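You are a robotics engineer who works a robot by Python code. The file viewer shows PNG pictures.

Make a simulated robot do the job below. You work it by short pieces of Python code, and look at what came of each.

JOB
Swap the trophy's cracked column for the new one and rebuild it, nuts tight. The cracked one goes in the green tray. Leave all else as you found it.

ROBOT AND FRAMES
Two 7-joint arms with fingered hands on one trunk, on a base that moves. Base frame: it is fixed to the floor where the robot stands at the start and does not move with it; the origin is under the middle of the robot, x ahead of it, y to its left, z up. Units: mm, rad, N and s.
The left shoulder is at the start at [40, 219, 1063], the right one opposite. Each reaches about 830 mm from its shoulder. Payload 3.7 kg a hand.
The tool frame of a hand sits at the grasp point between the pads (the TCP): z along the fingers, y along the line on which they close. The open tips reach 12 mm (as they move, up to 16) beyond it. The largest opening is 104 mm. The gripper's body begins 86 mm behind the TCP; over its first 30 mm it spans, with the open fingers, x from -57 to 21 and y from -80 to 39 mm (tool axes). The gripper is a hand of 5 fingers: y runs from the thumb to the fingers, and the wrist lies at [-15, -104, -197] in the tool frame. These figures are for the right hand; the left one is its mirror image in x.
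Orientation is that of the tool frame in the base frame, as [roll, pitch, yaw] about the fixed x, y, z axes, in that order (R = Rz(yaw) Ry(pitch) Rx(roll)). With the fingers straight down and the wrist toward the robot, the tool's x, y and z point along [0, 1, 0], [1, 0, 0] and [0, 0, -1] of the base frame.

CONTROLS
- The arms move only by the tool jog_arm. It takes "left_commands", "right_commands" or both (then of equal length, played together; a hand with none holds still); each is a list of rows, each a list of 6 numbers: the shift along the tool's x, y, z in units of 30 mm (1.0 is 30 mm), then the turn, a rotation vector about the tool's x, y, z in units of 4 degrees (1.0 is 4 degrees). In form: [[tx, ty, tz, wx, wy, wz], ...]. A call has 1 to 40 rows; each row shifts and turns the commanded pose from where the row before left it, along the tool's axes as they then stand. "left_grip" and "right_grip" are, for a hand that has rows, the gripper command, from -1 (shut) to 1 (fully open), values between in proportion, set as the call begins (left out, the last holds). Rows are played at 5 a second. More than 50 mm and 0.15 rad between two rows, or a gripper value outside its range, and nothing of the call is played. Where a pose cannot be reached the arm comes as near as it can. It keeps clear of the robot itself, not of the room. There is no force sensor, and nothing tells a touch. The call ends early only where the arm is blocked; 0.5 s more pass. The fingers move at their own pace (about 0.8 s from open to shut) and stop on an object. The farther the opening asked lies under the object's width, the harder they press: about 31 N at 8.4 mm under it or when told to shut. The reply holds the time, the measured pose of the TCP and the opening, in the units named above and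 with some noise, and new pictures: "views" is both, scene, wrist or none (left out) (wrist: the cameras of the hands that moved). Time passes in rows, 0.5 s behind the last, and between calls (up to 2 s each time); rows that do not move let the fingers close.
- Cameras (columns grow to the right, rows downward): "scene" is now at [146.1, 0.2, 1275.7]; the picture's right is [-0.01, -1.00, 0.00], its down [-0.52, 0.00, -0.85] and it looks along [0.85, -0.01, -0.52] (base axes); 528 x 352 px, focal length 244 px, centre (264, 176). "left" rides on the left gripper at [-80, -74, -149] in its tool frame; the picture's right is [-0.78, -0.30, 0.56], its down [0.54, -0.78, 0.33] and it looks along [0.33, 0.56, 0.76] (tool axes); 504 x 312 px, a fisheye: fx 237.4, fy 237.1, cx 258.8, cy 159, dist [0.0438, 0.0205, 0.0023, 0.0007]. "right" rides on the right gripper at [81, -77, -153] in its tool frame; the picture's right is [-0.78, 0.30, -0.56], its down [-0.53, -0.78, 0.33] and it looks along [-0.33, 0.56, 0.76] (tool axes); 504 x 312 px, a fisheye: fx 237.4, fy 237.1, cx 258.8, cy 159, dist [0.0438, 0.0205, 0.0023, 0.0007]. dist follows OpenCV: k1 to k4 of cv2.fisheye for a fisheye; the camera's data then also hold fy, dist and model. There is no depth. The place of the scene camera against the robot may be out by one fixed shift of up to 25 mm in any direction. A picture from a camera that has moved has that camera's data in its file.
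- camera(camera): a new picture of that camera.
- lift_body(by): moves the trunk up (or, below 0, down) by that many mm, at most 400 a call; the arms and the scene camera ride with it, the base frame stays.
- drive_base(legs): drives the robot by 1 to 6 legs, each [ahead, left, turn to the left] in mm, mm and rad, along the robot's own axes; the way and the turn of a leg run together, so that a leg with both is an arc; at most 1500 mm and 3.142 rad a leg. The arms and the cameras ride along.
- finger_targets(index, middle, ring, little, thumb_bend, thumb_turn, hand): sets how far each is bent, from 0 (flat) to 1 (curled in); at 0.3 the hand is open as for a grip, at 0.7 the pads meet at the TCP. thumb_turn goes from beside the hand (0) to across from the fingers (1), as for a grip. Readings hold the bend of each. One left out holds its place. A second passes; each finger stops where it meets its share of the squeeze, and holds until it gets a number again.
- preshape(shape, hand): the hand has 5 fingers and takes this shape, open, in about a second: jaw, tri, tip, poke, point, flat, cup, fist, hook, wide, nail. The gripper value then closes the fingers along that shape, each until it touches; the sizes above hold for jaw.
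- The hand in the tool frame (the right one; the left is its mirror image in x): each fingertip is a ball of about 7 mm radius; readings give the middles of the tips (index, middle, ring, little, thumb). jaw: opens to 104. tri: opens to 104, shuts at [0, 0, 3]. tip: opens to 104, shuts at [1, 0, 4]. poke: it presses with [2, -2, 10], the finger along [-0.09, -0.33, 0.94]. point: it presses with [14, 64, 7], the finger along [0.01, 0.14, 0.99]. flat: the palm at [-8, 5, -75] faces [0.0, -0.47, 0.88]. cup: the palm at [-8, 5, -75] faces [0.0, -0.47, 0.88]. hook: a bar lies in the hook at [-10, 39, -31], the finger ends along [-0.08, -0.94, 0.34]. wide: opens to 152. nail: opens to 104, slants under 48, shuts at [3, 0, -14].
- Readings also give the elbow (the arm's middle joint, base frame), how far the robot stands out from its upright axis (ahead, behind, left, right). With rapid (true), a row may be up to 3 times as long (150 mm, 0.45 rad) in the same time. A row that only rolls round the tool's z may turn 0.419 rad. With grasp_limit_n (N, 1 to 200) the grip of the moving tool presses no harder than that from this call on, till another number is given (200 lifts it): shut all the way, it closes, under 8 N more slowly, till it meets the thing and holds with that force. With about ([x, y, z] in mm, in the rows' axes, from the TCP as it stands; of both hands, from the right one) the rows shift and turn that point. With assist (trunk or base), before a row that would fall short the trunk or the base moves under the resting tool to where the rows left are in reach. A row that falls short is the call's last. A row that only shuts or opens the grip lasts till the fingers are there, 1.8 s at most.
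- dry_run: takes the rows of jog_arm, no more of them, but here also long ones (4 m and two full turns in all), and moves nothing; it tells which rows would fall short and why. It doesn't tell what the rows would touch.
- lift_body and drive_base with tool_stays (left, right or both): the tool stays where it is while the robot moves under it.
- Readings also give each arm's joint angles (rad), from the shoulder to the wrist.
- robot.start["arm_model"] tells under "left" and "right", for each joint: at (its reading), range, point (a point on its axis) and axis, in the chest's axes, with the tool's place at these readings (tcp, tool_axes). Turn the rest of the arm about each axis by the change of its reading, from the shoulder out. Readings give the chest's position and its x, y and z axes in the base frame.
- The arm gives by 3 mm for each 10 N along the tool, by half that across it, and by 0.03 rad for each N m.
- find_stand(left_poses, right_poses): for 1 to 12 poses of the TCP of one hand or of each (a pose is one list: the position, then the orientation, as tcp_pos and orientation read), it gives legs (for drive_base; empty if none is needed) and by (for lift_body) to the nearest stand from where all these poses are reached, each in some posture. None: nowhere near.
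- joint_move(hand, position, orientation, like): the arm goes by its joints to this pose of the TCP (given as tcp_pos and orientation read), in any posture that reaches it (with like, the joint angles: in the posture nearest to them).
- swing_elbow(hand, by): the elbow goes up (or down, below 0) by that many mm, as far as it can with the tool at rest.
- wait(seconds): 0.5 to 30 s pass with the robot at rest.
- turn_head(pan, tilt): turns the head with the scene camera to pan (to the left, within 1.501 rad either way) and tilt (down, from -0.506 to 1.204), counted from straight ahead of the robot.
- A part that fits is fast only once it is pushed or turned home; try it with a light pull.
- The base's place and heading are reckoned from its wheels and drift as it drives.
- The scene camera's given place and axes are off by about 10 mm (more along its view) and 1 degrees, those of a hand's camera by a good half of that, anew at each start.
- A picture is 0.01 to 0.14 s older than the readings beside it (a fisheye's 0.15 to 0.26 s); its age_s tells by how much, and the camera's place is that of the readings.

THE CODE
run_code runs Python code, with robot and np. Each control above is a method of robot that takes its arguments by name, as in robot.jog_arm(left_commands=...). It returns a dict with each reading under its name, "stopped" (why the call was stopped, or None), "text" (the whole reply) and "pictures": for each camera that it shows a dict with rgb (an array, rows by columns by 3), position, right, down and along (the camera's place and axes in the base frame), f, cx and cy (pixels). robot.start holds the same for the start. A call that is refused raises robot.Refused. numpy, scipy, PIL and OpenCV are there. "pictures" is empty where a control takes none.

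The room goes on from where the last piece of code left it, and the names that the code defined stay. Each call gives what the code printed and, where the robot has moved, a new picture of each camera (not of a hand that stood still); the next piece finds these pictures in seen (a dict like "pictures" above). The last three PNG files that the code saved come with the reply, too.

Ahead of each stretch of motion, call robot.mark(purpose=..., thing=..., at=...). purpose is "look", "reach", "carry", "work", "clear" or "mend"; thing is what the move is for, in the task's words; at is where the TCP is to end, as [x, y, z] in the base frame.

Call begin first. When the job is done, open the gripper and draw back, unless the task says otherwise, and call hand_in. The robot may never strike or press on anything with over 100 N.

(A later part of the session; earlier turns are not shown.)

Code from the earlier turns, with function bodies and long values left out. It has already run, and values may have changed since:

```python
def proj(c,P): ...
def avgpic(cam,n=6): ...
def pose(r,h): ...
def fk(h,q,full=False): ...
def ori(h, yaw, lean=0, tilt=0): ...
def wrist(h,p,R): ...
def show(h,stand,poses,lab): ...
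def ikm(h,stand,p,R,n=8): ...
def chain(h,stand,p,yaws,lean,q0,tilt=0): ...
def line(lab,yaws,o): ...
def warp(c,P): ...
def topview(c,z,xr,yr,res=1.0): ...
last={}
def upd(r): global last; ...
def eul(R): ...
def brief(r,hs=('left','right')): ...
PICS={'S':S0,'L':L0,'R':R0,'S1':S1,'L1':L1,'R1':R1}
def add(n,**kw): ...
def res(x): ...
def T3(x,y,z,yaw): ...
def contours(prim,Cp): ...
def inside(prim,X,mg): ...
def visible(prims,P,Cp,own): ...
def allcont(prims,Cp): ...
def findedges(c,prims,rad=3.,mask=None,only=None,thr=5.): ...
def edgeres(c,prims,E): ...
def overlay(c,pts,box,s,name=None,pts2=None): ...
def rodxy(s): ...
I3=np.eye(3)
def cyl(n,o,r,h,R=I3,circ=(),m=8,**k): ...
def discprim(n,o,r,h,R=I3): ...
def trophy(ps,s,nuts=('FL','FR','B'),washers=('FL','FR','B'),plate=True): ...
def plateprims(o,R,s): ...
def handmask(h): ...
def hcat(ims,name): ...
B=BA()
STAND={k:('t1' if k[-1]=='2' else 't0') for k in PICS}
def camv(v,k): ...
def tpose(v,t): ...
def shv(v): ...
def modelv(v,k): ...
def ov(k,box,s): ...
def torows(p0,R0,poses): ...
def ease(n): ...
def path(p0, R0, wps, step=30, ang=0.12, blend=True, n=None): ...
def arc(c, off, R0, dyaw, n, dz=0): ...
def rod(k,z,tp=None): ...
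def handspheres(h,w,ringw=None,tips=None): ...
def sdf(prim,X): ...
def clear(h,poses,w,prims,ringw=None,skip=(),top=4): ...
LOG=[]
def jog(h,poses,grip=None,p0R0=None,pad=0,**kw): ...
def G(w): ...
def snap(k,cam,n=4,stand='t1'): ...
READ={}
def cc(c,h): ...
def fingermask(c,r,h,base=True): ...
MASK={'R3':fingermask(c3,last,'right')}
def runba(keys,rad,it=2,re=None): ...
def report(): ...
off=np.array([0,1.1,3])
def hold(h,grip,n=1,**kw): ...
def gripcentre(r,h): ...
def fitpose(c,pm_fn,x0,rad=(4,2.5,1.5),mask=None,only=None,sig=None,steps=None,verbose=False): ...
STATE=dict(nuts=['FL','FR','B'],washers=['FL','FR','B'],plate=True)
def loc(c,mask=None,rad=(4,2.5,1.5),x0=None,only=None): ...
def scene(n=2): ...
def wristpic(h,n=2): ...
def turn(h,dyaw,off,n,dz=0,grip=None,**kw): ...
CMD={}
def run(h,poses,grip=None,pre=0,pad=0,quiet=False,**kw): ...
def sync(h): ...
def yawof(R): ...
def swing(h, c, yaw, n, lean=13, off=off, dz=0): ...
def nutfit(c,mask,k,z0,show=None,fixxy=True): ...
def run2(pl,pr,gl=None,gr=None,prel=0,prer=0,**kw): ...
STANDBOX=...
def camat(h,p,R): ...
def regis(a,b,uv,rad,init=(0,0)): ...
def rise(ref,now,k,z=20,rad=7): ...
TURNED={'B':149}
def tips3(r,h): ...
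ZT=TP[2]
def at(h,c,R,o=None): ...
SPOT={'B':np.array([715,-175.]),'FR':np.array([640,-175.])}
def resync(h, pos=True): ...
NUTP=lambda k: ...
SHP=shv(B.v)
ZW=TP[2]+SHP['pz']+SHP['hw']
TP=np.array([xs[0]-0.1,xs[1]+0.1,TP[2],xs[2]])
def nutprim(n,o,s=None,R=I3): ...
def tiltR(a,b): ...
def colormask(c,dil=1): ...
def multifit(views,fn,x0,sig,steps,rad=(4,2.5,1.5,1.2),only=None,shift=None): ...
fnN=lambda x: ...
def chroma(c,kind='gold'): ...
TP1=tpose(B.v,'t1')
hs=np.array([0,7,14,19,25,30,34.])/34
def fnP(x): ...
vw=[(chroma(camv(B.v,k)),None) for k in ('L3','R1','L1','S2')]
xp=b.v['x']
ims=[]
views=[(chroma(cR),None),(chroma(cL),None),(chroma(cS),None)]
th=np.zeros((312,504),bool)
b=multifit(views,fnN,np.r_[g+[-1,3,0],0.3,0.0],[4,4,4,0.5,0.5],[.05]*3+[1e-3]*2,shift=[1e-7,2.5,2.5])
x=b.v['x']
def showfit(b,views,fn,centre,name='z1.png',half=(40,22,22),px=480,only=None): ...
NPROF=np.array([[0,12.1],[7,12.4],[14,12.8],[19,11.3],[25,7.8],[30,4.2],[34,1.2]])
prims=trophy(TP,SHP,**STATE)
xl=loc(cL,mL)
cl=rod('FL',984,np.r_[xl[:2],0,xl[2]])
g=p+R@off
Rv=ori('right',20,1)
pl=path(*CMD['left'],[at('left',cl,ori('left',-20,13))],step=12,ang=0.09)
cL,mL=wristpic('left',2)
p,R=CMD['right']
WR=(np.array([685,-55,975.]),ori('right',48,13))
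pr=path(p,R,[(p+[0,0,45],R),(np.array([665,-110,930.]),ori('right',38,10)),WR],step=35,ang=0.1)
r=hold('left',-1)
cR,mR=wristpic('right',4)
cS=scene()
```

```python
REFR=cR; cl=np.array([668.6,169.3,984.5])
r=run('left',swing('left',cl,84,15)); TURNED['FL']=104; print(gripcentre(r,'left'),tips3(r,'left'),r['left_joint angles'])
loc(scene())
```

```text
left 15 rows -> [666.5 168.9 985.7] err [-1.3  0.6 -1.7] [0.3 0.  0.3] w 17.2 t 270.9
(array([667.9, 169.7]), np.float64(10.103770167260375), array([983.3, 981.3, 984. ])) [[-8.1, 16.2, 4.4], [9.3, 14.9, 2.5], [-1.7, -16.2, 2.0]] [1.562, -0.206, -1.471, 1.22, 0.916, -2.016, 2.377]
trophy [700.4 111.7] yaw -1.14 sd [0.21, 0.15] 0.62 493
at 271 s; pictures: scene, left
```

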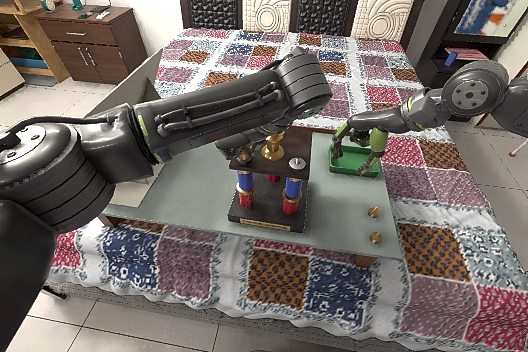

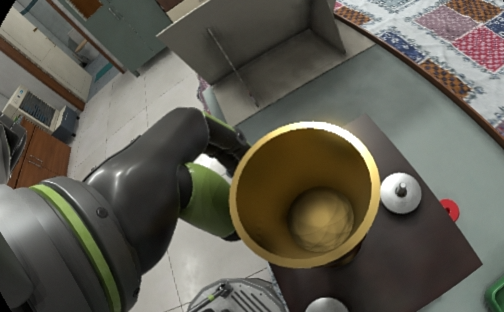

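```python
for i in range(10):
    c=cl+[0,0,TURNED['FL']/360]
    robot.mark(purpose='work',thing='unscrew the front left nut',at=c.tolist())
    r=run('left',swing('left',c,-24,15),G(40),pre=1,quiet=True); e0=pose(r,'left')[0]-CMD['left'][0]
    cB,_=wristpic('right'); rise(REFR,cB,'FL',22,6)
    r=run('left',swing('left',c,82,15,dz=0.3),-1,pre=2,grasp_limit_n=12); TURNED['FL']+=106; print(TURNED['FL'],e0,gripcentre(r,'left')[0::2],tips3(r,'left'))
    if r['stopped']: break
loc(scene()); cA,_=wristpic('right')
hcat([overlay(c_,None,(150,0,220,60),7) for c_ in (REFR,cB,cA)],'z1.png')
```

```text
nut FL rise 0.83 mm, side 0.82 px ref shift [0.25, 0.04] fit 0.5
left 17 rows -> [668.8 167.  987.4] err [ 1.  -1.3 -0.6] [0.2 0.1 0.1] w 16.6 t 279.7
210 [-1.2 -1.4 -0.1] (array([669.3, 167.4]), array([985.6, 980.8, 984.8])) [[-8.9, 16.2, 3.9], [8.9, 16.8, 4.8], [0.0, -17.8, 2.6]]
  nut FL rise 1.10 mm, side 0.92 px ref shift [0.27, 0.04] fit 0.6
left 17 rows -> [669.2 168.2 988.2] err [ 1.4 -0.1 -0.1] [ 0.3 -0.   0.2] w 18.6 t 288.3
316 [ 1.4 -3.3 -0.4] (array([668.8, 168.7]), array([986.7, 982.6, 985.5])) [[-9.0, 14.7, 3.7], [7.9, 16.7, 4.0], [-0.9, -16.9, 2.9]]
  nut FL rise 1.30 mm, side 0.58 px ref shift [-0.43, 1.03] fit 0.5
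left 17 rows -> [670.  167.5 988.2] err [ 2.2 -0.8 -0.4] [ 0.5 -0.1  0.4] w 18.5 t 297.7
422 [-0.7 -2.2  0.7] (array([667.6, 169. ]), array([986.1, 983.2, 985.2])) [[-8.6, 15.6, 4.3], [10.1, 18.7, 2.9], [0.3, -17.3, 2.9]]
  nut FL rise 1.43 mm, side 1.01 px ref shift [0.19, -0.01] fit 0.5
left 17 rows -> [669.9 168.2 988.9] err [ 2.1 -0.1  0. ] [ 0.4 -0.3  0.2] w 18.2 t 306.7
528 [ 1.9 -3.7  0.6] (array([667.8, 168. ]), array([986.3, 982.4, 986.7])) [[-9.2, 13.0, 4.9], [9.3, 16.6, 4.6], [-0.8, -18.4, 2.3]]
  nut FL rise 1.48 mm, side 0.65 px ref shift [-0.26, 0.74] fit 0.5
left 17 rows -> [672.2 167.8 989. ] err [ 4.4 -0.5 -0.2] [ 0.2 -0.2  0.2] w 17.7 t 315.5
634 [ 2.3 -5.   0. ] (array([668.8, 168.1]), array([987.1, 983.6, 987.5])) [[-9.2, 12.3, 4.2], [8.4, 17.6, 3.7], [-1.5, -17.6, 1.8]]
  nut FL rise 1.67 mm, side 0.68 px ref shift [0.22, -0.9] fit 0.5
left 17 rows -> [670.9 167.5 989.9] err [ 3.1 -0.8  0.4] [ 0.7 -0.4  0.5] w 16.6 t 324.4
740 [ 2.1 -5.4  0. ] (array([668.2, 168.2]), array([988.8, 984.9, 988.1])) [[-10.6, 11.9, 3.8], [7.7, 18.0, 3.6], [-2.3, -16.9, 2.2]]
  nut FL rise 1.92 mm, side 0.37 px ref shift [-0.03, 0.04] fit 0.5
left 17 rows -> [673.2 167.7 990.4] err [ 5.4 -0.6  0.6] [ 0.7 -0.7  0.3] w 16.9 t 333.5
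846 [ 2.8 -7.6 -0.5] (array([668.3, 169.3]), array([988.9, 984.3, 989.2])) [[-8.6, 10.8, 3.8], [9.4, 18.0, 4.3], [-1.2, -15.3, 1.3]]
  nut FL rise 4.29 mm, side -0.32 px ref shift [-0.36, 0.06] fit 0.6
left 17 rows -> [673.5 168.  990.7] err [ 5.7 -0.3  0.6] [ 0.7 -0.6  0.4] w 12.3 t 342.4
952 [ 1.5 -8.6 -0.7] (array([665.8, 169.3]), array([988.7, 984. , 987.6])) [[-8.1, 7.6, 4.1], [8.1, 18.3, 5.2], [-1.5, -15.0, 3.3]]
  nut FL rise 3.23 mm, side 0.51 px ref shift [-0.64, 0.14] fit 0.6
left 17 rows -> [674.8 168.  991.2] err [ 7.  -0.3  0.8] [ 0.7 -0.8  0.5] w 11.7 t 352.3
1058 [ 2.2 -9.6 -0.4] (array([665.9, 168.5]), array([989.9, 983.6, 990.1])) [[-8.1, 5.3, 3.4], [7.9, 17.6, 6.1], [-3.0, -14.6, 1.7]]
  nut FL rise -3.99 mm, side -2.03 px ref shift [-0.77, 0.11] fit 0.5
left 17 rows -> [676.5 167.1 993.1] err [ 8.7 -1.2  2.4] [ 0.5 -0.8  0.4] w 9.0 t 361.6
1164 [ 2.8 -8.5 -0.2] (array([667.5, 169.5]), array([992.1, 984. , 991.8])) [[-7.4, -0.9, 2.8], [9.1, 18.2, 7.3], [-1.4, -12.1, 1.6]]
trophy [698.8 111.8] yaw -0.4 sd [0.21, 0.15] 0.76 487
at 362 s; pictures: scene, left, z1.png
```

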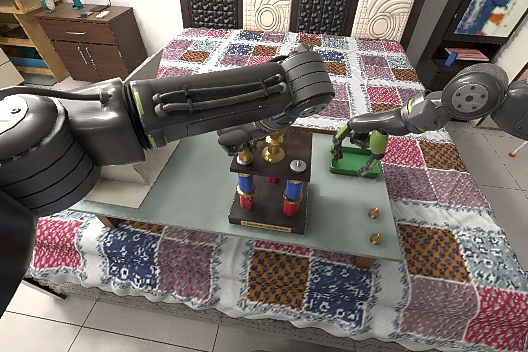

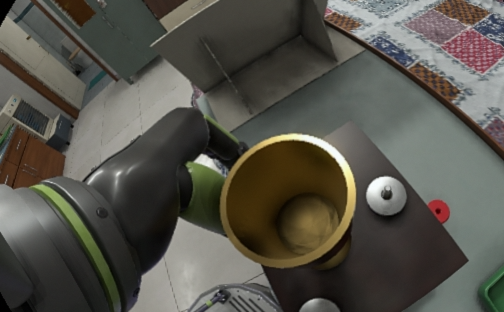

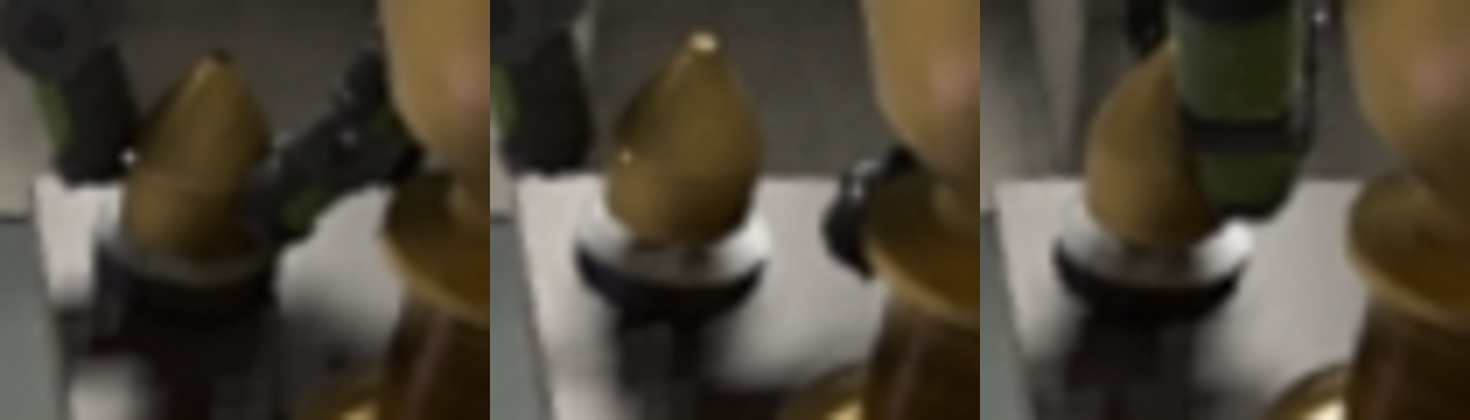

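```python
print(LOG[-1])
cR,mR=wristpic('right',4); cL,mL=wristpic('left',4); cS=scene(4)
xs=loc(cS); xr=loc(cR,mR,x0=xs); xl=loc(cL,mL,x0=xs)
hcat([overlay(cR,None,(140,0,230,70),9),overlay(cS,None,(215,115,285,185),9)],'z1.png')
```

```text
t: 361.6
left_tcp_pos: [676.5, 167.1, 993.1]
left_orientation: [3.131, 0.24, 3.006]
left_grip_width: 9.0
left_shape: tri
left_bend: [0.72, 0.6, 1.0, 1.0, 0.64, 1.0]
left_fingertips: [[-7.4, -0.9, 2.8], [9.1, 18.2, 7.3], [25.1, -3.6, -66.4], [37.6, -5.8, -69.9], [-1.4, -12.1, 1.6]]
left_joint angles: [1.679, -0.211, -1.613, 1.213, 1.082, -1.899, 2.417]
left_elbow: [419.5, 305.4, 1189.8]
right_tcp_pos: [684.8, -52.3, 975.2]
right_orientation: [-3.139, -0.228, 2.409]
right_grip_width: 43.4
right_shape: tri
right_bend: [0.53, 0.53, 0.95, 0.96, 0.54, 1.0]
right_fingertips: [[9.2, 28.8, 3.8], [-9.2, 29.3, 4.1], [-24.8, -7.0, -55.8], [-36.8, -7.5, -61.4], [0.1, -30.0, 3.3]]
right_joint angles: [1.754, 1.429, -1.73, 1.981, 1.724, -0.913, 0.173]
right_elbow: [474.7, -401.0, 1162.8]
left joints allow a turn about the tool's z of: [2.094, -0.524]
trunk travel left (down, up): [-392.0, 79.0]
robot x, y, heading: [162.2, 37.8, 0.423]
stands out: [546.0, 348.0, 281.0, 598.0]
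chest position: [165.2, 40.7, 1153.9]
chest axes: [[0.9107, 0.413, -0.0044], [-0.413, 0.9107, 0.0016], [0.0046, 0.0004, 1.0]]
head pan, tilt: [-0.25, 0.852]
trophy [698.8 111.8] yaw -0.43 sd [0.21, 0.15] 0.75 484
trophy [698.3 111.5] yaw -0.35 sd [0.09, 0.14] 0.71 407
trophy [699.  111.2] yaw -0.38 sd [0.1, 0.11] 0.7 100
at 362 s; pictures: z1.png
```

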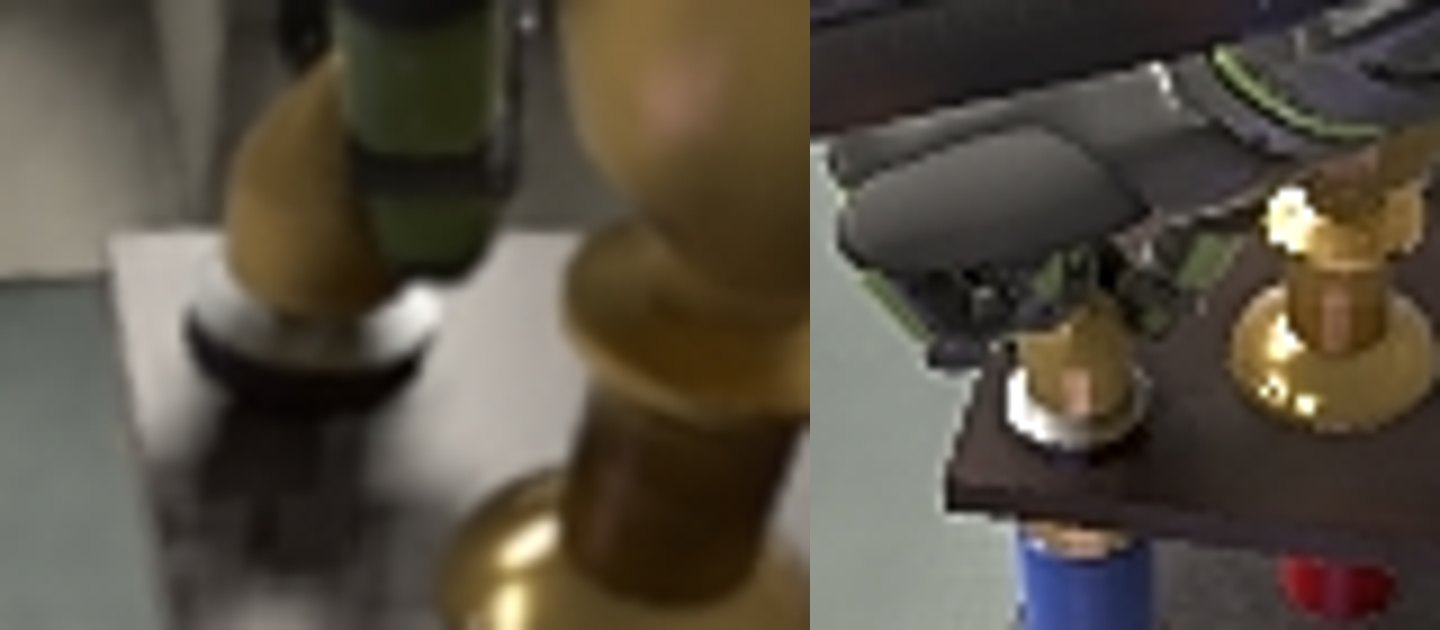

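```python
TP=np.array([698.8,111.5,TP[2],np.radians(-0.38)]); prims=trophy(TP,SHP,**STATE)
resync('left'); c=rod('FL',986.5); print(c)
pl=swing('left',c,0,12); print(clear('left',pl,42,prims,0))
robot.mark(purpose='mend',thing='re-centre on the front left nut',at=c.tolist())
r=run('left',pl,G(42),pre=1); resync('left')
cL,mL=wristpic('left',4); xl=loc(cL,mL); cB,_=wristpic('right',4); rise(REFR,cB,'FL',22,6); loc(scene())
hcat([overlay(cB,None,(140,0,230,70),8),overlay(cL,findedges(cL,prims,1.5,mL)['shown'],(215,150,305,240),7)],'z1.png')
```

```text
[666.2 168.8 986.5]
[(-0.8, 'nutFL', 0, [28.0, 7.0, 0.0]), (3.7, 'cup', 0, [-2.0, -48.0, -60.0]), (8.4, 'washFL', 0, [28.0, 7.0, 0.0]), (13.8, 'plate', 11, [11.0, 28.0, 4.0])]
left 13 rows -> [660.  160.5 986.9] err [-5.1 -9.  -2.5] [-0.5  0.8 -0.5] w 43.1 t 365.5
trophy [699.6 111.2] yaw -0.29 sd [0.1, 0.09] 0.63 327
  nut FL rise -3.36 mm, side -0.08 px ref shift [-0.75, 0.45] fit 0.8
trophy [698.5 111.5] yaw -0.48 sd [0.19, 0.14] 0.69 508
at 366 s; pictures: scene, left, z1.png
```

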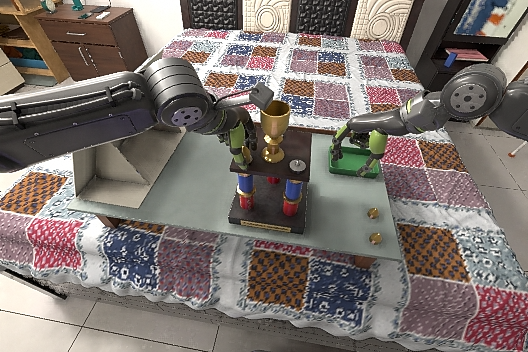

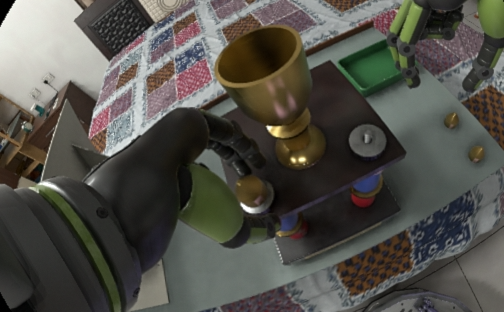

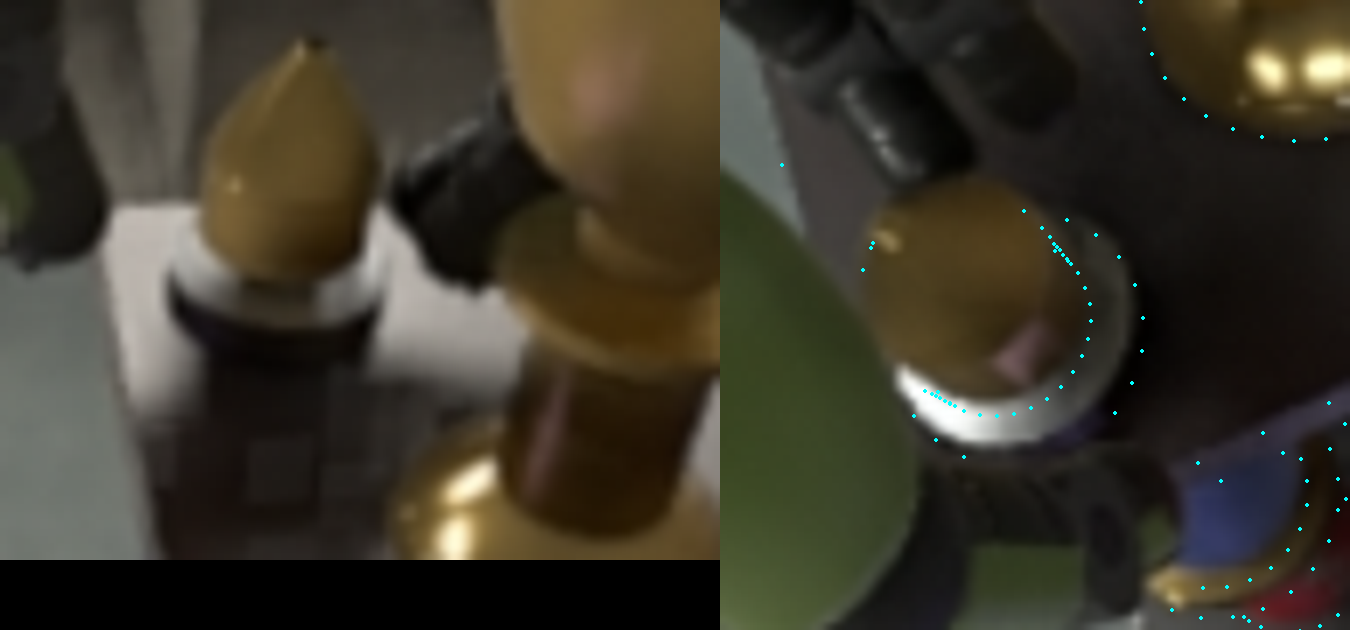

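```python
import re,ast
def parse(t):
    d={}
    for l in t.split('\n'):
        if ': ' in l:
            k,v=l.split(': ',1)
            try: d[k]=ast.literal_eval(v)
            except Exception: d[k]=v
        elif l.strip(): d.setdefault('other',[]).append(l)
    return d
for t in LOG[-25:]:
    d=parse(t); q=d['left_joint angles']; pp,RR=fk('left',q); A=np.array(d['chest axes']).T
    print(d['t'],d['left_tcp_pos'],d['left_orientation'],'fk-read',A@pp+d['chest position']-d['left_tcp_pos'],q,d['chest position'],d.get('other',''))
print(LOG[-1])
```

```text
262.0 [667.7, 170.9, 984.9] [-3.137, 0.227, 1.221] fk-read [-2.2 -1.   1.1] [1.164, 0.113, -0.873, 1.452, 1.033, -1.426, 0.34] [161.4, 39.2, 1149.8] 
265.5 [667.7, 170.8, 984.8] [-3.137, 0.227, 1.224] fk-read [-2.1 -1.3  1.8] [1.164, 0.113, -0.873, 1.456, 1.031, -1.426, 0.344] [161.8, 39.5, 1149.8] 
267.4 [667.8, 170.5, 984.5] [-3.139, 0.227, 1.223] fk-read [-2.1 -1.6  2.6] [1.162, 0.113, -0.873, 1.457, 1.03, -1.424, 0.344] [161.9, 39.3, 1150.9] 
270.9 [666.5, 168.9, 985.7] [3.136, 0.226, 3.041] fk-read [-1.9 -0.9  2.3] [1.562, -0.206, -1.471, 1.22, 0.916, -2.016, 2.377] [161.5, 39.0, 1150.6] 
275.1 [666.7, 169.0, 987.6] [-3.139, 0.229, 1.147] fk-read [-1.2  0.5  1.4] [1.527, 0.269, -1.417, 1.419, 1.506, -1.026, 0.372] [161.9, 39.7, 1150.6] 
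279.7 [668.8, 167.0, 987.4] [3.139, 0.225, 3.004] fk-read [-0.9 -1.8  2.5] [1.663, -0.19, -1.599, 1.243, 1.075, -1.911, 2.414] [164.4, 36.9, 1152.7] 
283.9 [669.3, 167.1, 987.6] [-3.137, 0.228, 1.153] fk-read [-1.4 -1.5  1.5] [1.566, 0.269, -1.478, 1.417, 1.545, -0.981, 0.382] [163.4, 37.6, 1151.6] 
288.3 [669.2, 168.2, 988.2] [3.137, 0.227, 3.004] fk-read [-1.8 -1.9  1.4] [1.684, -0.19, -1.623, 1.243, 1.107, -1.892, 2.428] [163.7, 37.9, 1151.9] 
292.8 [667.2, 168.2, 989.0] [3.141, 0.226, 1.151] fk-read [-0.4 -1.7  0.4] [1.578, 0.272, -1.504, 1.424, 1.552, -0.958, 0.386] [162.5, 38.8, 1154.3] 
297.7 [670.0, 167.5, 988.2] [3.133, 0.228, 3.007] fk-read [-1.5 -0.1  0.7] [1.67, -0.195, -1.625, 1.237, 1.093, -1.894, 2.431] [164.4, 39.1, 1156.5] 
302.2 [669.8, 166.7, 989.2] [-3.136, 0.225, 1.152] fk-read [-1.  -2.1  0.6] [1.59, 0.265, -1.51, 1.415, 1.564, -0.96, 0.386] [163.4, 38.1, 1151.5] 
306.7 [669.9, 168.2, 988.9] [3.134, 0.232, 3.003] fk-read [-0.  -1.9  1.9] [1.688, -0.195, -1.637, 1.237, 1.11, -1.88, 2.431] [164.2, 38.2, 1154.9] 
311.2 [670.2, 165.4, 988.9] [-3.138, 0.227, 1.149] fk-read [-2.3 -1.  -0.2] [1.571, 0.264, -1.503, 1.415, 1.552, -0.96, 0.382] [163.2, 38.8, 1156.9] 
315.5 [672.2, 167.8, 989.0] [3.137, 0.23, 3.004] fk-read [-2.1 -1.1  0.2] [1.691, -0.197, -1.63, 1.234, 1.114, -1.887, 2.426] [165.4, 39.6, 1151.1] 
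319.7 [670.0, 165.0, 989.2] [-3.141, 0.226, 1.154] fk-read [-1.6 -1.7  1.7] [1.597, 0.265, -1.517, 1.421, 1.566, -0.953, 0.394] [163.6, 38.6, 1151.3] 
324.4 [670.9, 167.5, 989.9] [3.128, 0.232, 3.007] fk-read [-0.9 -3.   0.2] [1.707, -0.208, -1.665, 1.227, 1.14, -1.866, 2.443] [164.6, 38.8, 1155.2] 
328.9 [670.7, 162.8, 989.0] [-3.141, 0.226, 1.149] fk-read [-1.3 -0.7  1.9] [1.593, 0.26, -1.518, 1.412, 1.571, -0.951, 0.386] [163.7, 38.3, 1153.5] 
333.5 [673.2, 167.7, 990.4] [3.128, 0.237, 3.004] fk-read [-1.9 -3.7  0.1] [1.705, -0.206, -1.66, 1.23, 1.131, -1.868, 2.443] [165.2, 37.9, 1154.7] 
337.7 [669.4, 161.8, 989.1] [-3.137, 0.226, 1.152] fk-read [ 0.1 -0.3  0.4] [1.588, 0.255, -1.517, 1.41, 1.56, -0.955, 0.393] [163.5, 38.6, 1154.6] 
342.4 [673.5, 168.0, 990.7] [3.128, 0.236, 3.006] fk-read [-0.2 -2.2  1.2] [1.703, -0.209, -1.658, 1.22, 1.129, -1.869, 2.438] [166.1, 39.4, 1156.2] 
347.0 [670.1, 160.8, 989.7] [3.141, 0.229, 1.151] fk-read [-1.  -1.8  1.5] [1.583, 0.257, -1.51, 1.414, 1.557, -0.951, 0.394] [163.1, 37.5, 1155.3] 
352.3 [674.8, 168.0, 991.2] [3.128, 0.239, 3.007] fk-read [-0.3 -2.1  2.2] [1.714, -0.211, -1.658, 1.216, 1.134, -1.868, 2.436] [165.8, 39.7, 1152.6] 
356.7 [670.7, 161.9, 990.2] [-3.137, 0.227, 1.152] fk-read [-1.9 -2.5  0.6] [1.562, 0.248, -1.464, 1.407, 1.529, -0.995, 0.393] [162.5, 38.5, 1151.2] 
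361.6 [676.5, 167.1, 993.1] [3.131, 0.24, 3.006] fk-read [-2.8 -1.4  0.8] [1.679, -0.211, -1.613, 1.213, 1.082, -1.899, 2.417] [165.2, 40.7, 1153.9] 
365.5 [660.0, 160.5, 986.9] [-3.127, 0.235, 1.565] fk-read [-2.4 -1.1  0. ] [1.632, 0.271, -1.574, 1.616, 1.208, -1.047, 1.105] [162.4, 38.6, 1153.4] 
t: 365.5
left_tcp_pos: [660.0, 160.5, 986.9]
left_orientation: [-3.127, 0.235, 1.565]
left_grip_width: 43.1
left_shape: tri
left_bend: [0.53, 0.54, 0.95, 0.96, 0.53, 1.0]
left_fingertips: [[-9.1, 27.9, 5.0], [8.1, 27.9, 2.8], [24.8, -7.4, -54.9], [35.9, -7.4, -62.0], [-0.6, -29.4, 3.6]]
left_joint angles: [1.632, 0.271, -1.574, 1.616, 1.208, -1.047, 1.105]
left_elbow: [361.3, 442.4, 1172.6]
right_tcp_pos: [683.2, -52.5, 975.1]
right_orientation: [-3.139, -0.228, 2.409]
right_grip_width: 43.4
right_shape: tri
right_bend: [0.53, 0.53, 0.95, 0.96, 0.54, 1.0]
right_fingertips: [[9.2, 28.8, 3.8], [-9.2, 29.3, 4.1], [-24.8, -7.0, -55.8], [-36.8, -7.5, -61.4], [0.1, -30.0, 3.3]]
right_joint angles: [1.752, 1.424, -1.731, 1.974, 1.726, -0.909, 0.169]
right_elbow: [476.5, -399.8, 1164.8]
left joints allow a turn about the tool's z of: [1.92, -1.92]
trunk travel left (down, up): [-392.0, 79.0]
robot x, y, heading: [162.2, 37.7, 0.423]
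stands out: [573.0, 349.0, 339.0, 598.0]
chest position: [162.4, 38.6, 1153.4]
chest axes: [[0.9109, 0.4127, -0.002], [-0.4127, 0.9109, 0.0018], [0.0026, -0.0008, 1.0]]
head pan, tilt: [-0.25, 0.852]
at 366 s; pictures: none, as the robot has not moved
```

```python
cl=rod('FL',986.0,np.r_[xl[:2],0,xl[2]]); print(cl)
r=run('left',swing('left',cl,-8,3))
cL,mL=wristpic('left',2); xl=loc(cL,mL)
```

```text
[667.  168.4 986. ]
left 3 rows -> [666.1 169.7 989. ] err [0.1 0.5 0.1] [ 0.2  0.  -0.2] w 43.1 t 366.6
trophy [698.2 110.8] yaw -0.81 sd [0.1, 0.1] 0.86 332
at 367 s; pictures: scene, left
```

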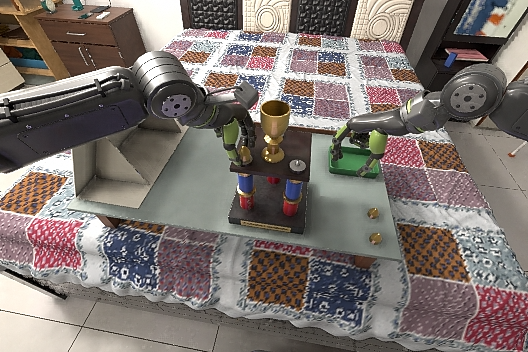

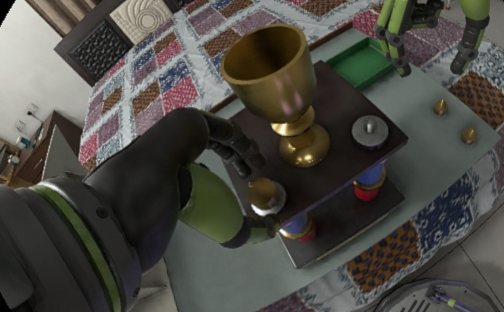

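```python
robot.mark(purpose='work',thing='unscrew the front left nut',at=(cl+[0,0,6]).tolist())
cl=np.array([666.4,168.3,986.0])
pl=swing('left',cl,25,5); pl+=[(pl[-1][0]+[0,0,1.5],pl[-1][1]),(pl[-1][0]+[0,0,3],pl[-1][1])]
r=run('left',pl,-1,pre=3,grasp_limit_n=8); print(gripcentre(r,'left'),tips3(r,'left'))
cA,_=wristpic('right',4); loc(scene())
hcat([overlay(c_,None,(140,0,230,70),8) for c_ in (cB,cA)],'z1.png')
```

```text
left 10 rows -> [664.8 169.6 991.3] err [-0.3  1.2 -0.6] [-0.1 -0.1  0.2] w 18.0 t 369.7
(array([665. , 167.9]), np.float64(11.171874063586355), array([989.7, 985.2, 988.5])) [[-9.0, 15.8, 3.7], [9.3, 14.8, 4.1], [-0.8, -18.7, 3.0]]
trophy [698.4 111.8] yaw -0.42 sd [0.19, 0.14] 0.65 511
at 370 s; pictures: scene, left, z1.png
```

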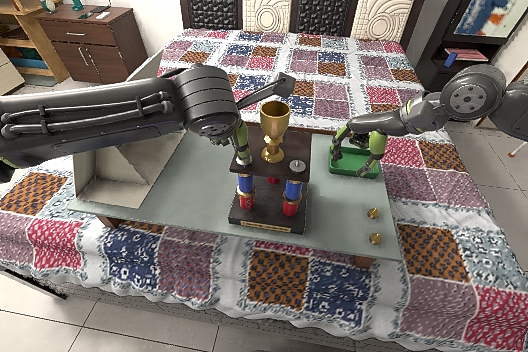

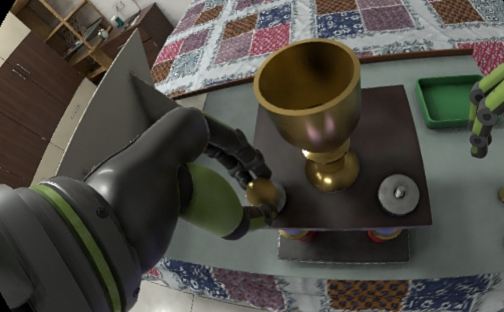

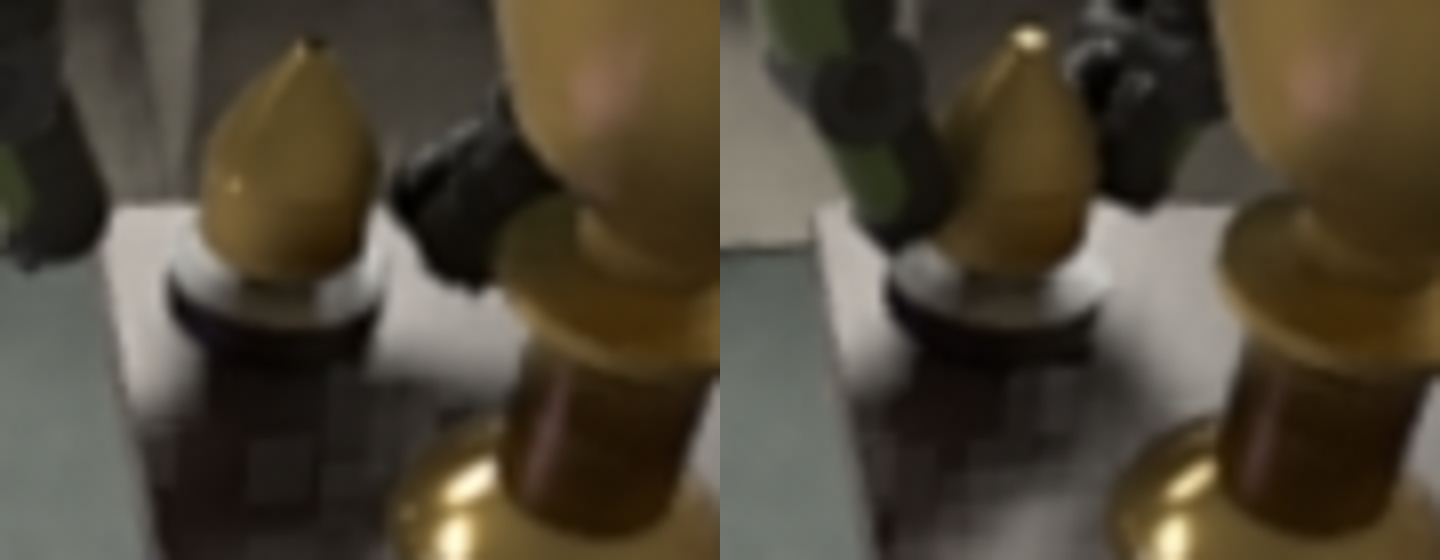

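```python
STATE['nuts']=[]; prims=trophy(TP,SHP,**STATE)
SPOT['FL']=np.array([660,305.])
p,R=CMD['left']; Rt=ori('left',-5,13)
up=path(p,R,[(p+[0,0,17],R)],step=7)
wps=[(p+[0,14,32],R),at('left',[664,265,1000],ori('left',10,13)),at('left',[660,303,880],Rt),at('left',np.r_[SPOT['FL'],ZT+10+22],Rt)]
pl=up+path(*up[-1],wps,step=35,ang=0.1)
print(len(pl),clear('left',pl,24,prims+STANDBOX,0,skip=['washFL']))
print(robot.dry_run(left_commands=torows(*CMD['left'],pl))['text'][:60])
robot.mark(purpose='carry',thing='front left nut to the table',at=np.r_[SPOT['FL'],ZT+13].tolist())
r=run('left',pl); print(tips3(r,'left'),gripcentre(r,'left'),r['left_joint angles'])
cL,mL=wristpic('left',4); cS=scene(4); cR,mR=wristpic('right',4)
p,R=pose(last,'left'); g=p+R@off
views=[(cL,colormask(cL)),(cS,colormask(cS,0))]
b=multifit(views,fnN,np.r_[g,0,0],[3,3,2,0.3,0.3],[.05]*3+[1e-3]*2,shift=[1e-7,2.5])
x=b.v['x']; print(x[:3],g,np.degrees(x[3:]),np.degrees(b.sd['x'][3:]),b.rms); showfit(b,views,fnN,x[:3]+[0,0,5],half=(30,14))
```

```text
15 [(20.0, 'plate', 0, [11.0, 19.0, 4.0]), (21.0, 'table', 14, [11.0, 19.0, 4.0]), (31.7, 'capFL', 0, [11.0, 19.0, 4.0]), (34.2, 'cup', 3, [-7.0, 25.0, -9.0])]
every row is in reach
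left fingertips at the last pose, as n
left 15 rows -> [658.2 306.2 804.1] err [-0.8  0.4 -0.3] [ 0.   0.1 -0.1] w 19.3 t 373.1
[[-9.0, 14.8, 3.9], [8.2, 14.9, 4.0], [-0.8, -18.7, 3.0]] (array([657.2, 305.1]), np.float64(10.818907403090353), array([802.3, 798.3, 801.4])) [1.295, 0.506, -1.669, 1.4, 1.229, -0.635, 0.578]
[657.2 304.9 799.8] [659.2 305.4 801.2] [-0.5  7.4] [2.5 4.7] [0.43, 0.24]
at 373 s; pictures: scene, left, z1.png
```

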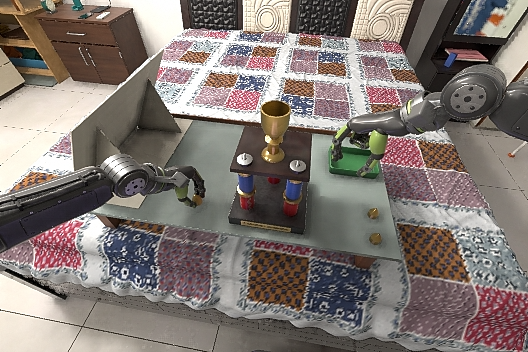

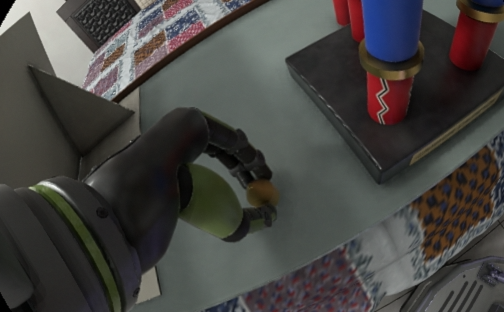

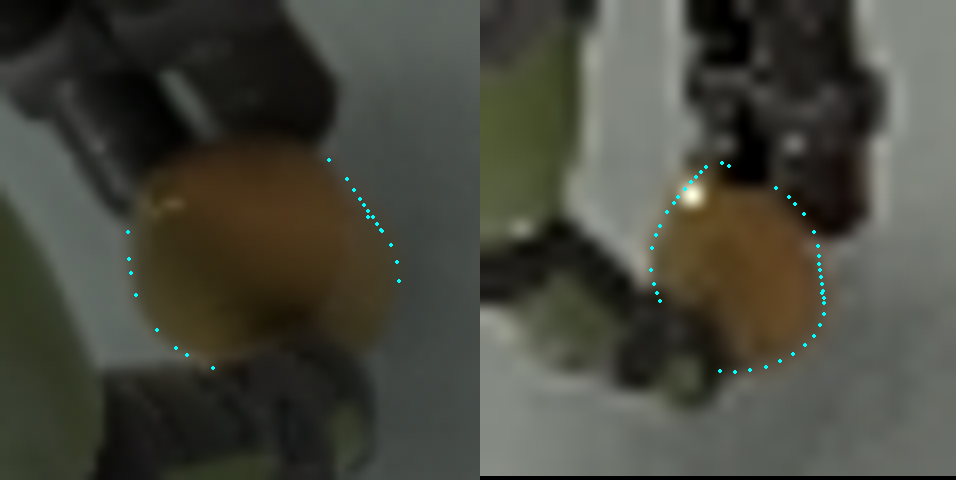

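```python
PICS['L5']=dict(avgpic('left',4)); READ['L5']=last; MASK['L5']=mL
p,R=CMD['left']
robot.mark(purpose='carry',thing='front left nut to the table',at=(p+[0,0,-22.5]).tolist())
r=run('left',path(p,R,[(p+[0,0,-22.5],R)],step=8)); print(gripcentre(r,'left')); SPOT['FL']=gripcentre(r,'left')[0]
cup=np.array([TP[0],TP[1],TP[2]+SHP['cupz']]); Rc=ori('left',0,0); offc=np.array([0,0.6,3])
p,R=CMD['left']
wps=[(p+[0,0,45],R),(np.array([668,290,1020.]),ori('left',-3,8)),(np.array([690,200,1115.]),ori('left',0,2)),at('left',cup+[0,0,32],Rc,offc)]
pl=path(p,R,wps,step=38,ang=0.1)
print(len(pl),clear('left',pl,50,prims+STANDBOX+[NUTP('FL')],0),clear('left',pl[-4:],84,prims,0))
robot.mark(purpose='reach',thing='cup on the top plate',at=(cup+[0,0,-20]).tolist())
r=run('left',pl,G(80),pre=2); resync('left')
cL,mL=wristpic('left',4); xl=loc(cL,mL); cS=scene(); loc(cS); cR,mR=wristpic('right',4); loc(cR,mR)
overlay(cL,findedges(cL,prims,1.5,mL)['shown'],(200,130,420,312),5,'z1.png')
```

```text
left 4 rows -> [656.2 306.4 782.5] err [-2.8  0.6  0.6] [ 0.   0.2 -0. ] w 19.3 t 374.4
(array([655.2, 305.3]), np.float64(10.817828025666195), array([780.7, 776.7, 779.8]))
14 [(12.4, 'tnutFL', 0, [-0.0, -32.0, 2.0]), (16.9, 'table', 0, [11.0, 32.0, 4.0]), (24.3, 'cup', 13, [11.0, 32.0, 4.0]), (68.9, 'plate', 0, [-81.0, -77.0, -153.0])] [(28.0, 'cup', 3, [28.0, 7.0, 0.0]), (134.0, 'washB', 3, [11.0, 49.0, 4.0]), (134.9, 'washFL', 0, [-0.0, -49.0, 2.0]), (141.7, 'plate', 0, [11.0, 49.0, 4.0])]
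left 16 rows -> [ 697.3  111.9 1118.1] err [-0.9  0.4  1.5] [0.1 0.1 0.2] w 80.5 t 378.9
trophy [699.9 110.3] yaw -0.43 sd [0.13, 0.14] 0.85 310
trophy [698.4 111.8] yaw -0.48 sd [0.19, 0.14] 0.62 464
trophy [697.8 110.7] yaw -0.3 sd [0.1, 0.14] 0.56 366
at 379 s; pictures: scene, left, z1.png
```

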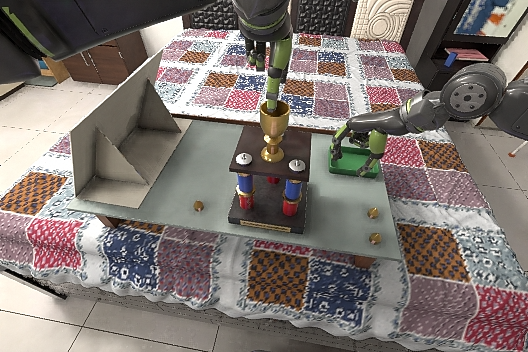

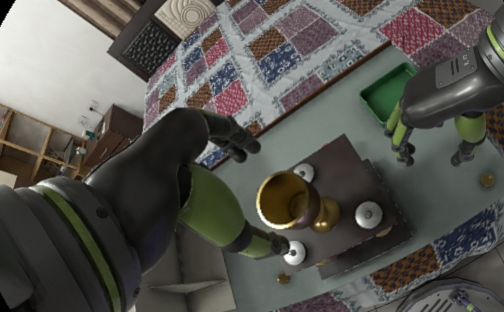

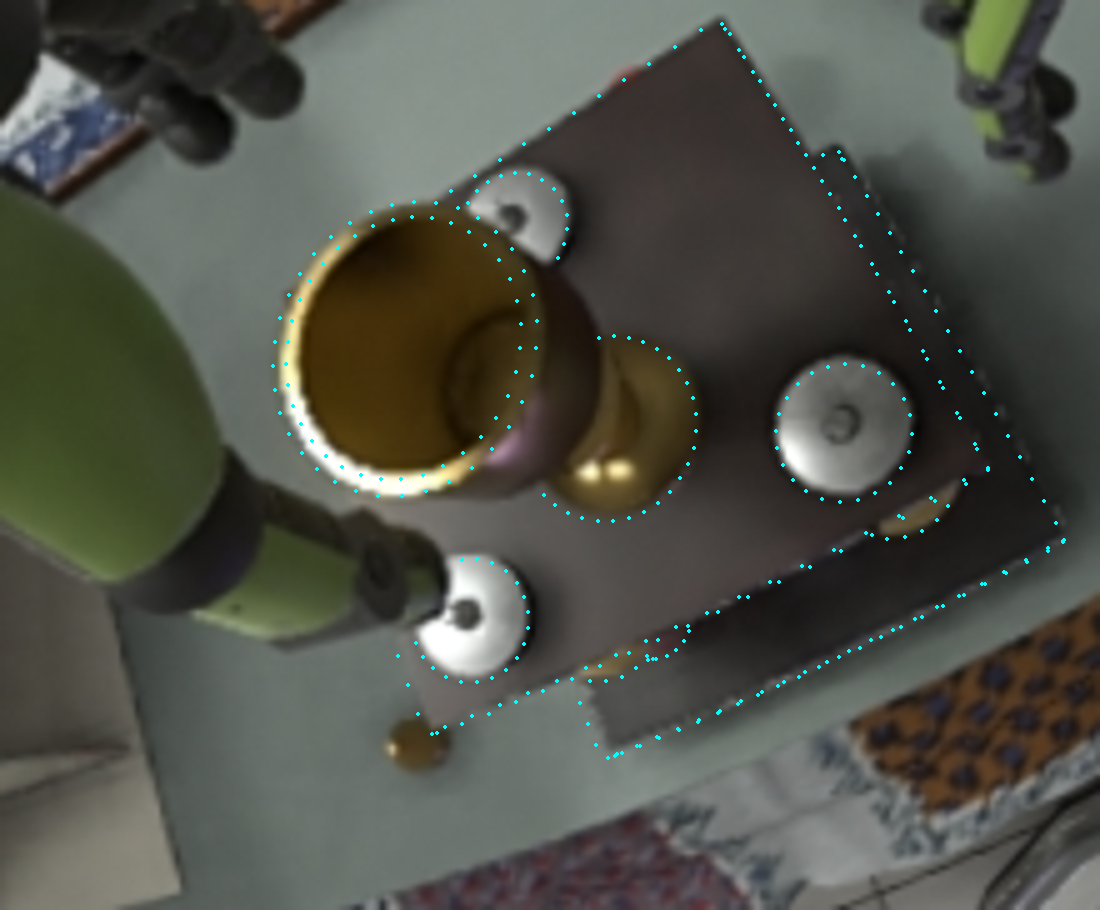

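```python
cg=np.array([699.4,110.4,1060.])
r=run('left',path(*CMD['left'],[at('left',cg,Rc,offc)],step=14))
r=hold('left',-1,grasp_limit_n=22); print(gripcentre(r,'left'),r['left_orientation'])
cL,mL=wristpic('left',4); xl=loc(cL,mL); cR,mR=wristpic('right',4); loc(cR,mR); loc(scene())
GRIPCUP=dict(cmd=CMD['left'],read=last,cL=cL,cR=cR,mL=mL)
overlay(cL,findedges(cL,prims,1.5,mL)['shown'],(200,110,440,312),5,'z1.png')
```

```text
left 5 rows -> [ 699.3  111.1 1060.8] err [ 0.5  0.7 -2.2] [-0.1  0.  -0.4] w 80.5 t 380.3
left grip -> 52.3 [ 699.7  111.3 1061.1] [[-9.0, 31.0, 3.3], [7.7, 31.7, 2.8], [-0.2, -37.2, 2.3]] t 382.0
(array([697.3, 112.1]), np.float64(27.804658237599966), array([1057.7, 1058.2, 1058.9])) [-3.139, 0.0, 1.565]
trophy [700.3 110.8] yaw -0.31 sd [0.12, 0.14] 0.89 271
trophy [697.7 110.6] yaw -0.32 sd [0.1, 0.14] 0.55 364
trophy [698.2 111.7] yaw -0.46 sd [0.2, 0.14] 0.67 457
at 382 s; pictures: scene, left, z1.png
```

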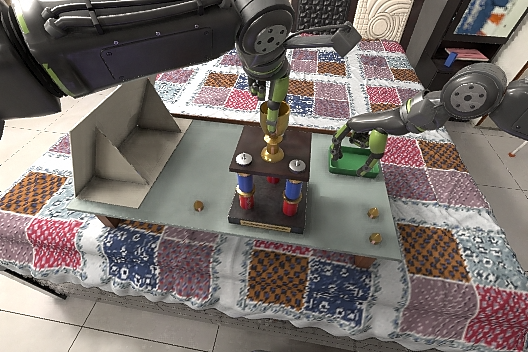

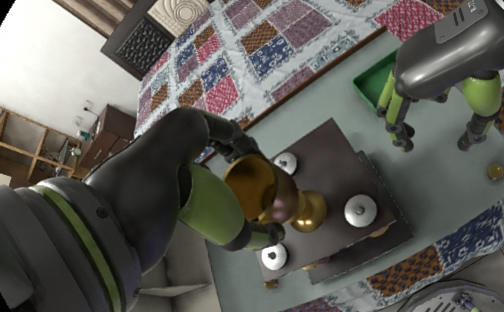

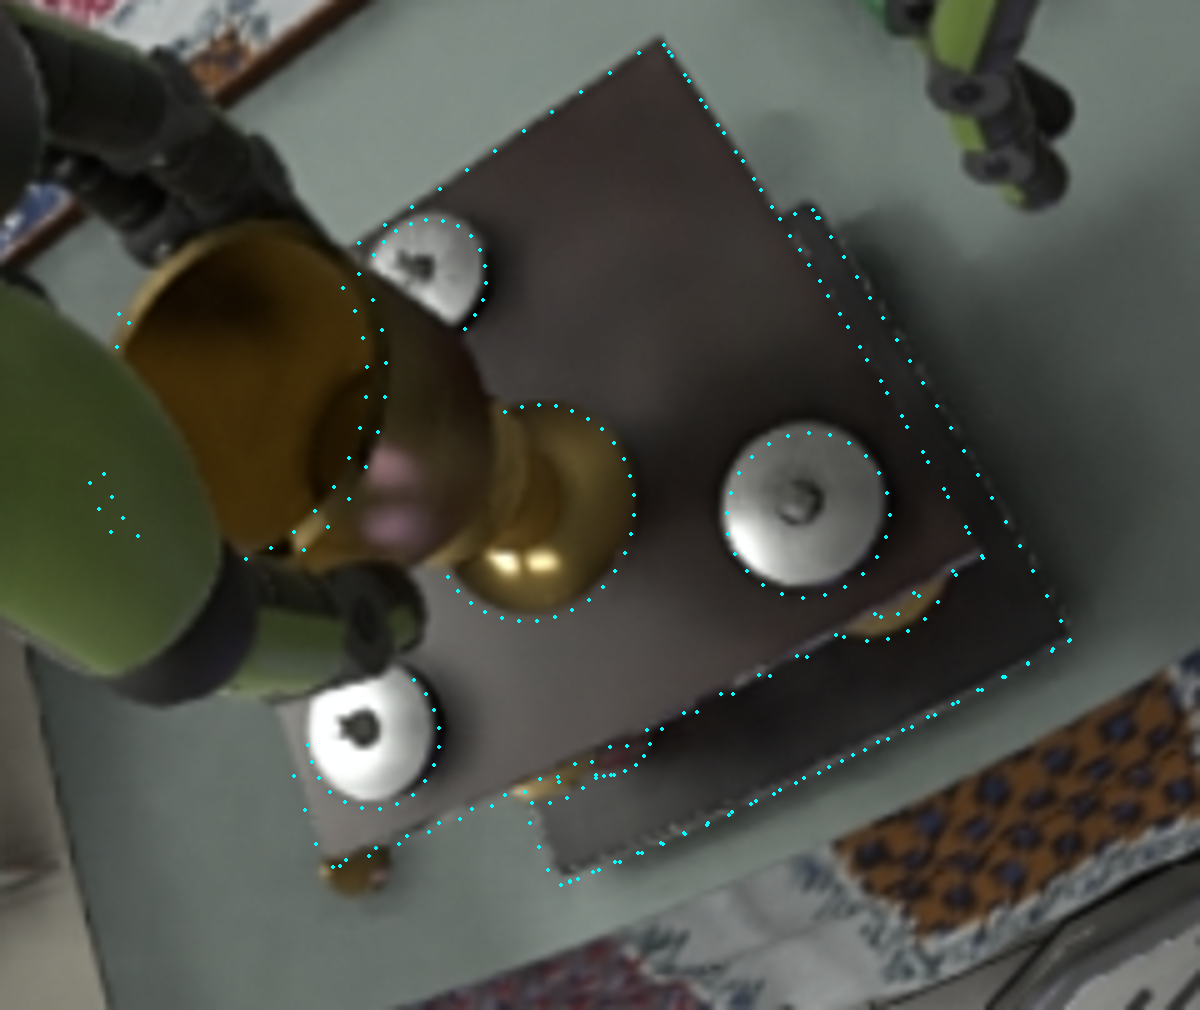

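```python
def keep(k,cam,stand,state=None):
    snap(k,cam,4,stand); 
    if cam!='scene': MASK[k]=fingermask(camv(B.v,k),last,cam)
B.var('t2',[698.4,111.4,np.radians(-0.4)],None,[50,50,0.1],[.05,.05,1e-4])
keep('L6','left','t2'); keep('R6','right','t2'); STAND['L5']='t2'; B.var('eL5',np.zeros(6),0,[0.6]*3+[0.002]*3,CST)
robot.mark(purpose='carry',thing='top plate with the cup',at=(CMD['left'][0]+[0,0,50]).tolist())
p,R=CMD['left']
r=run('left',path(p,R,[(p+[0,0,16],R)],step=5)); print(tips3(r,'left'))
cR,mR=wristpic('right',4); cL,mL=wristpic('left',4); cS=scene()
hcat([overlay(cR,None,(120,0,320,220),4),overlay(cS,None,(215,85,345,240),5)],'z1.png')
```

```text
left 4 rows -> [ 699.2  110.7 1078.2] err [ 0.4  0.3 -0.8] [ 0.   0.2 -0.3] w 43.8 t 383.2
[[-9.4, 28.9, 4.1], [8.4, 30.0, 3.8], [-0.3, -32.9, 2.5]]
at 383 s; pictures: scene, left, z1.png
```

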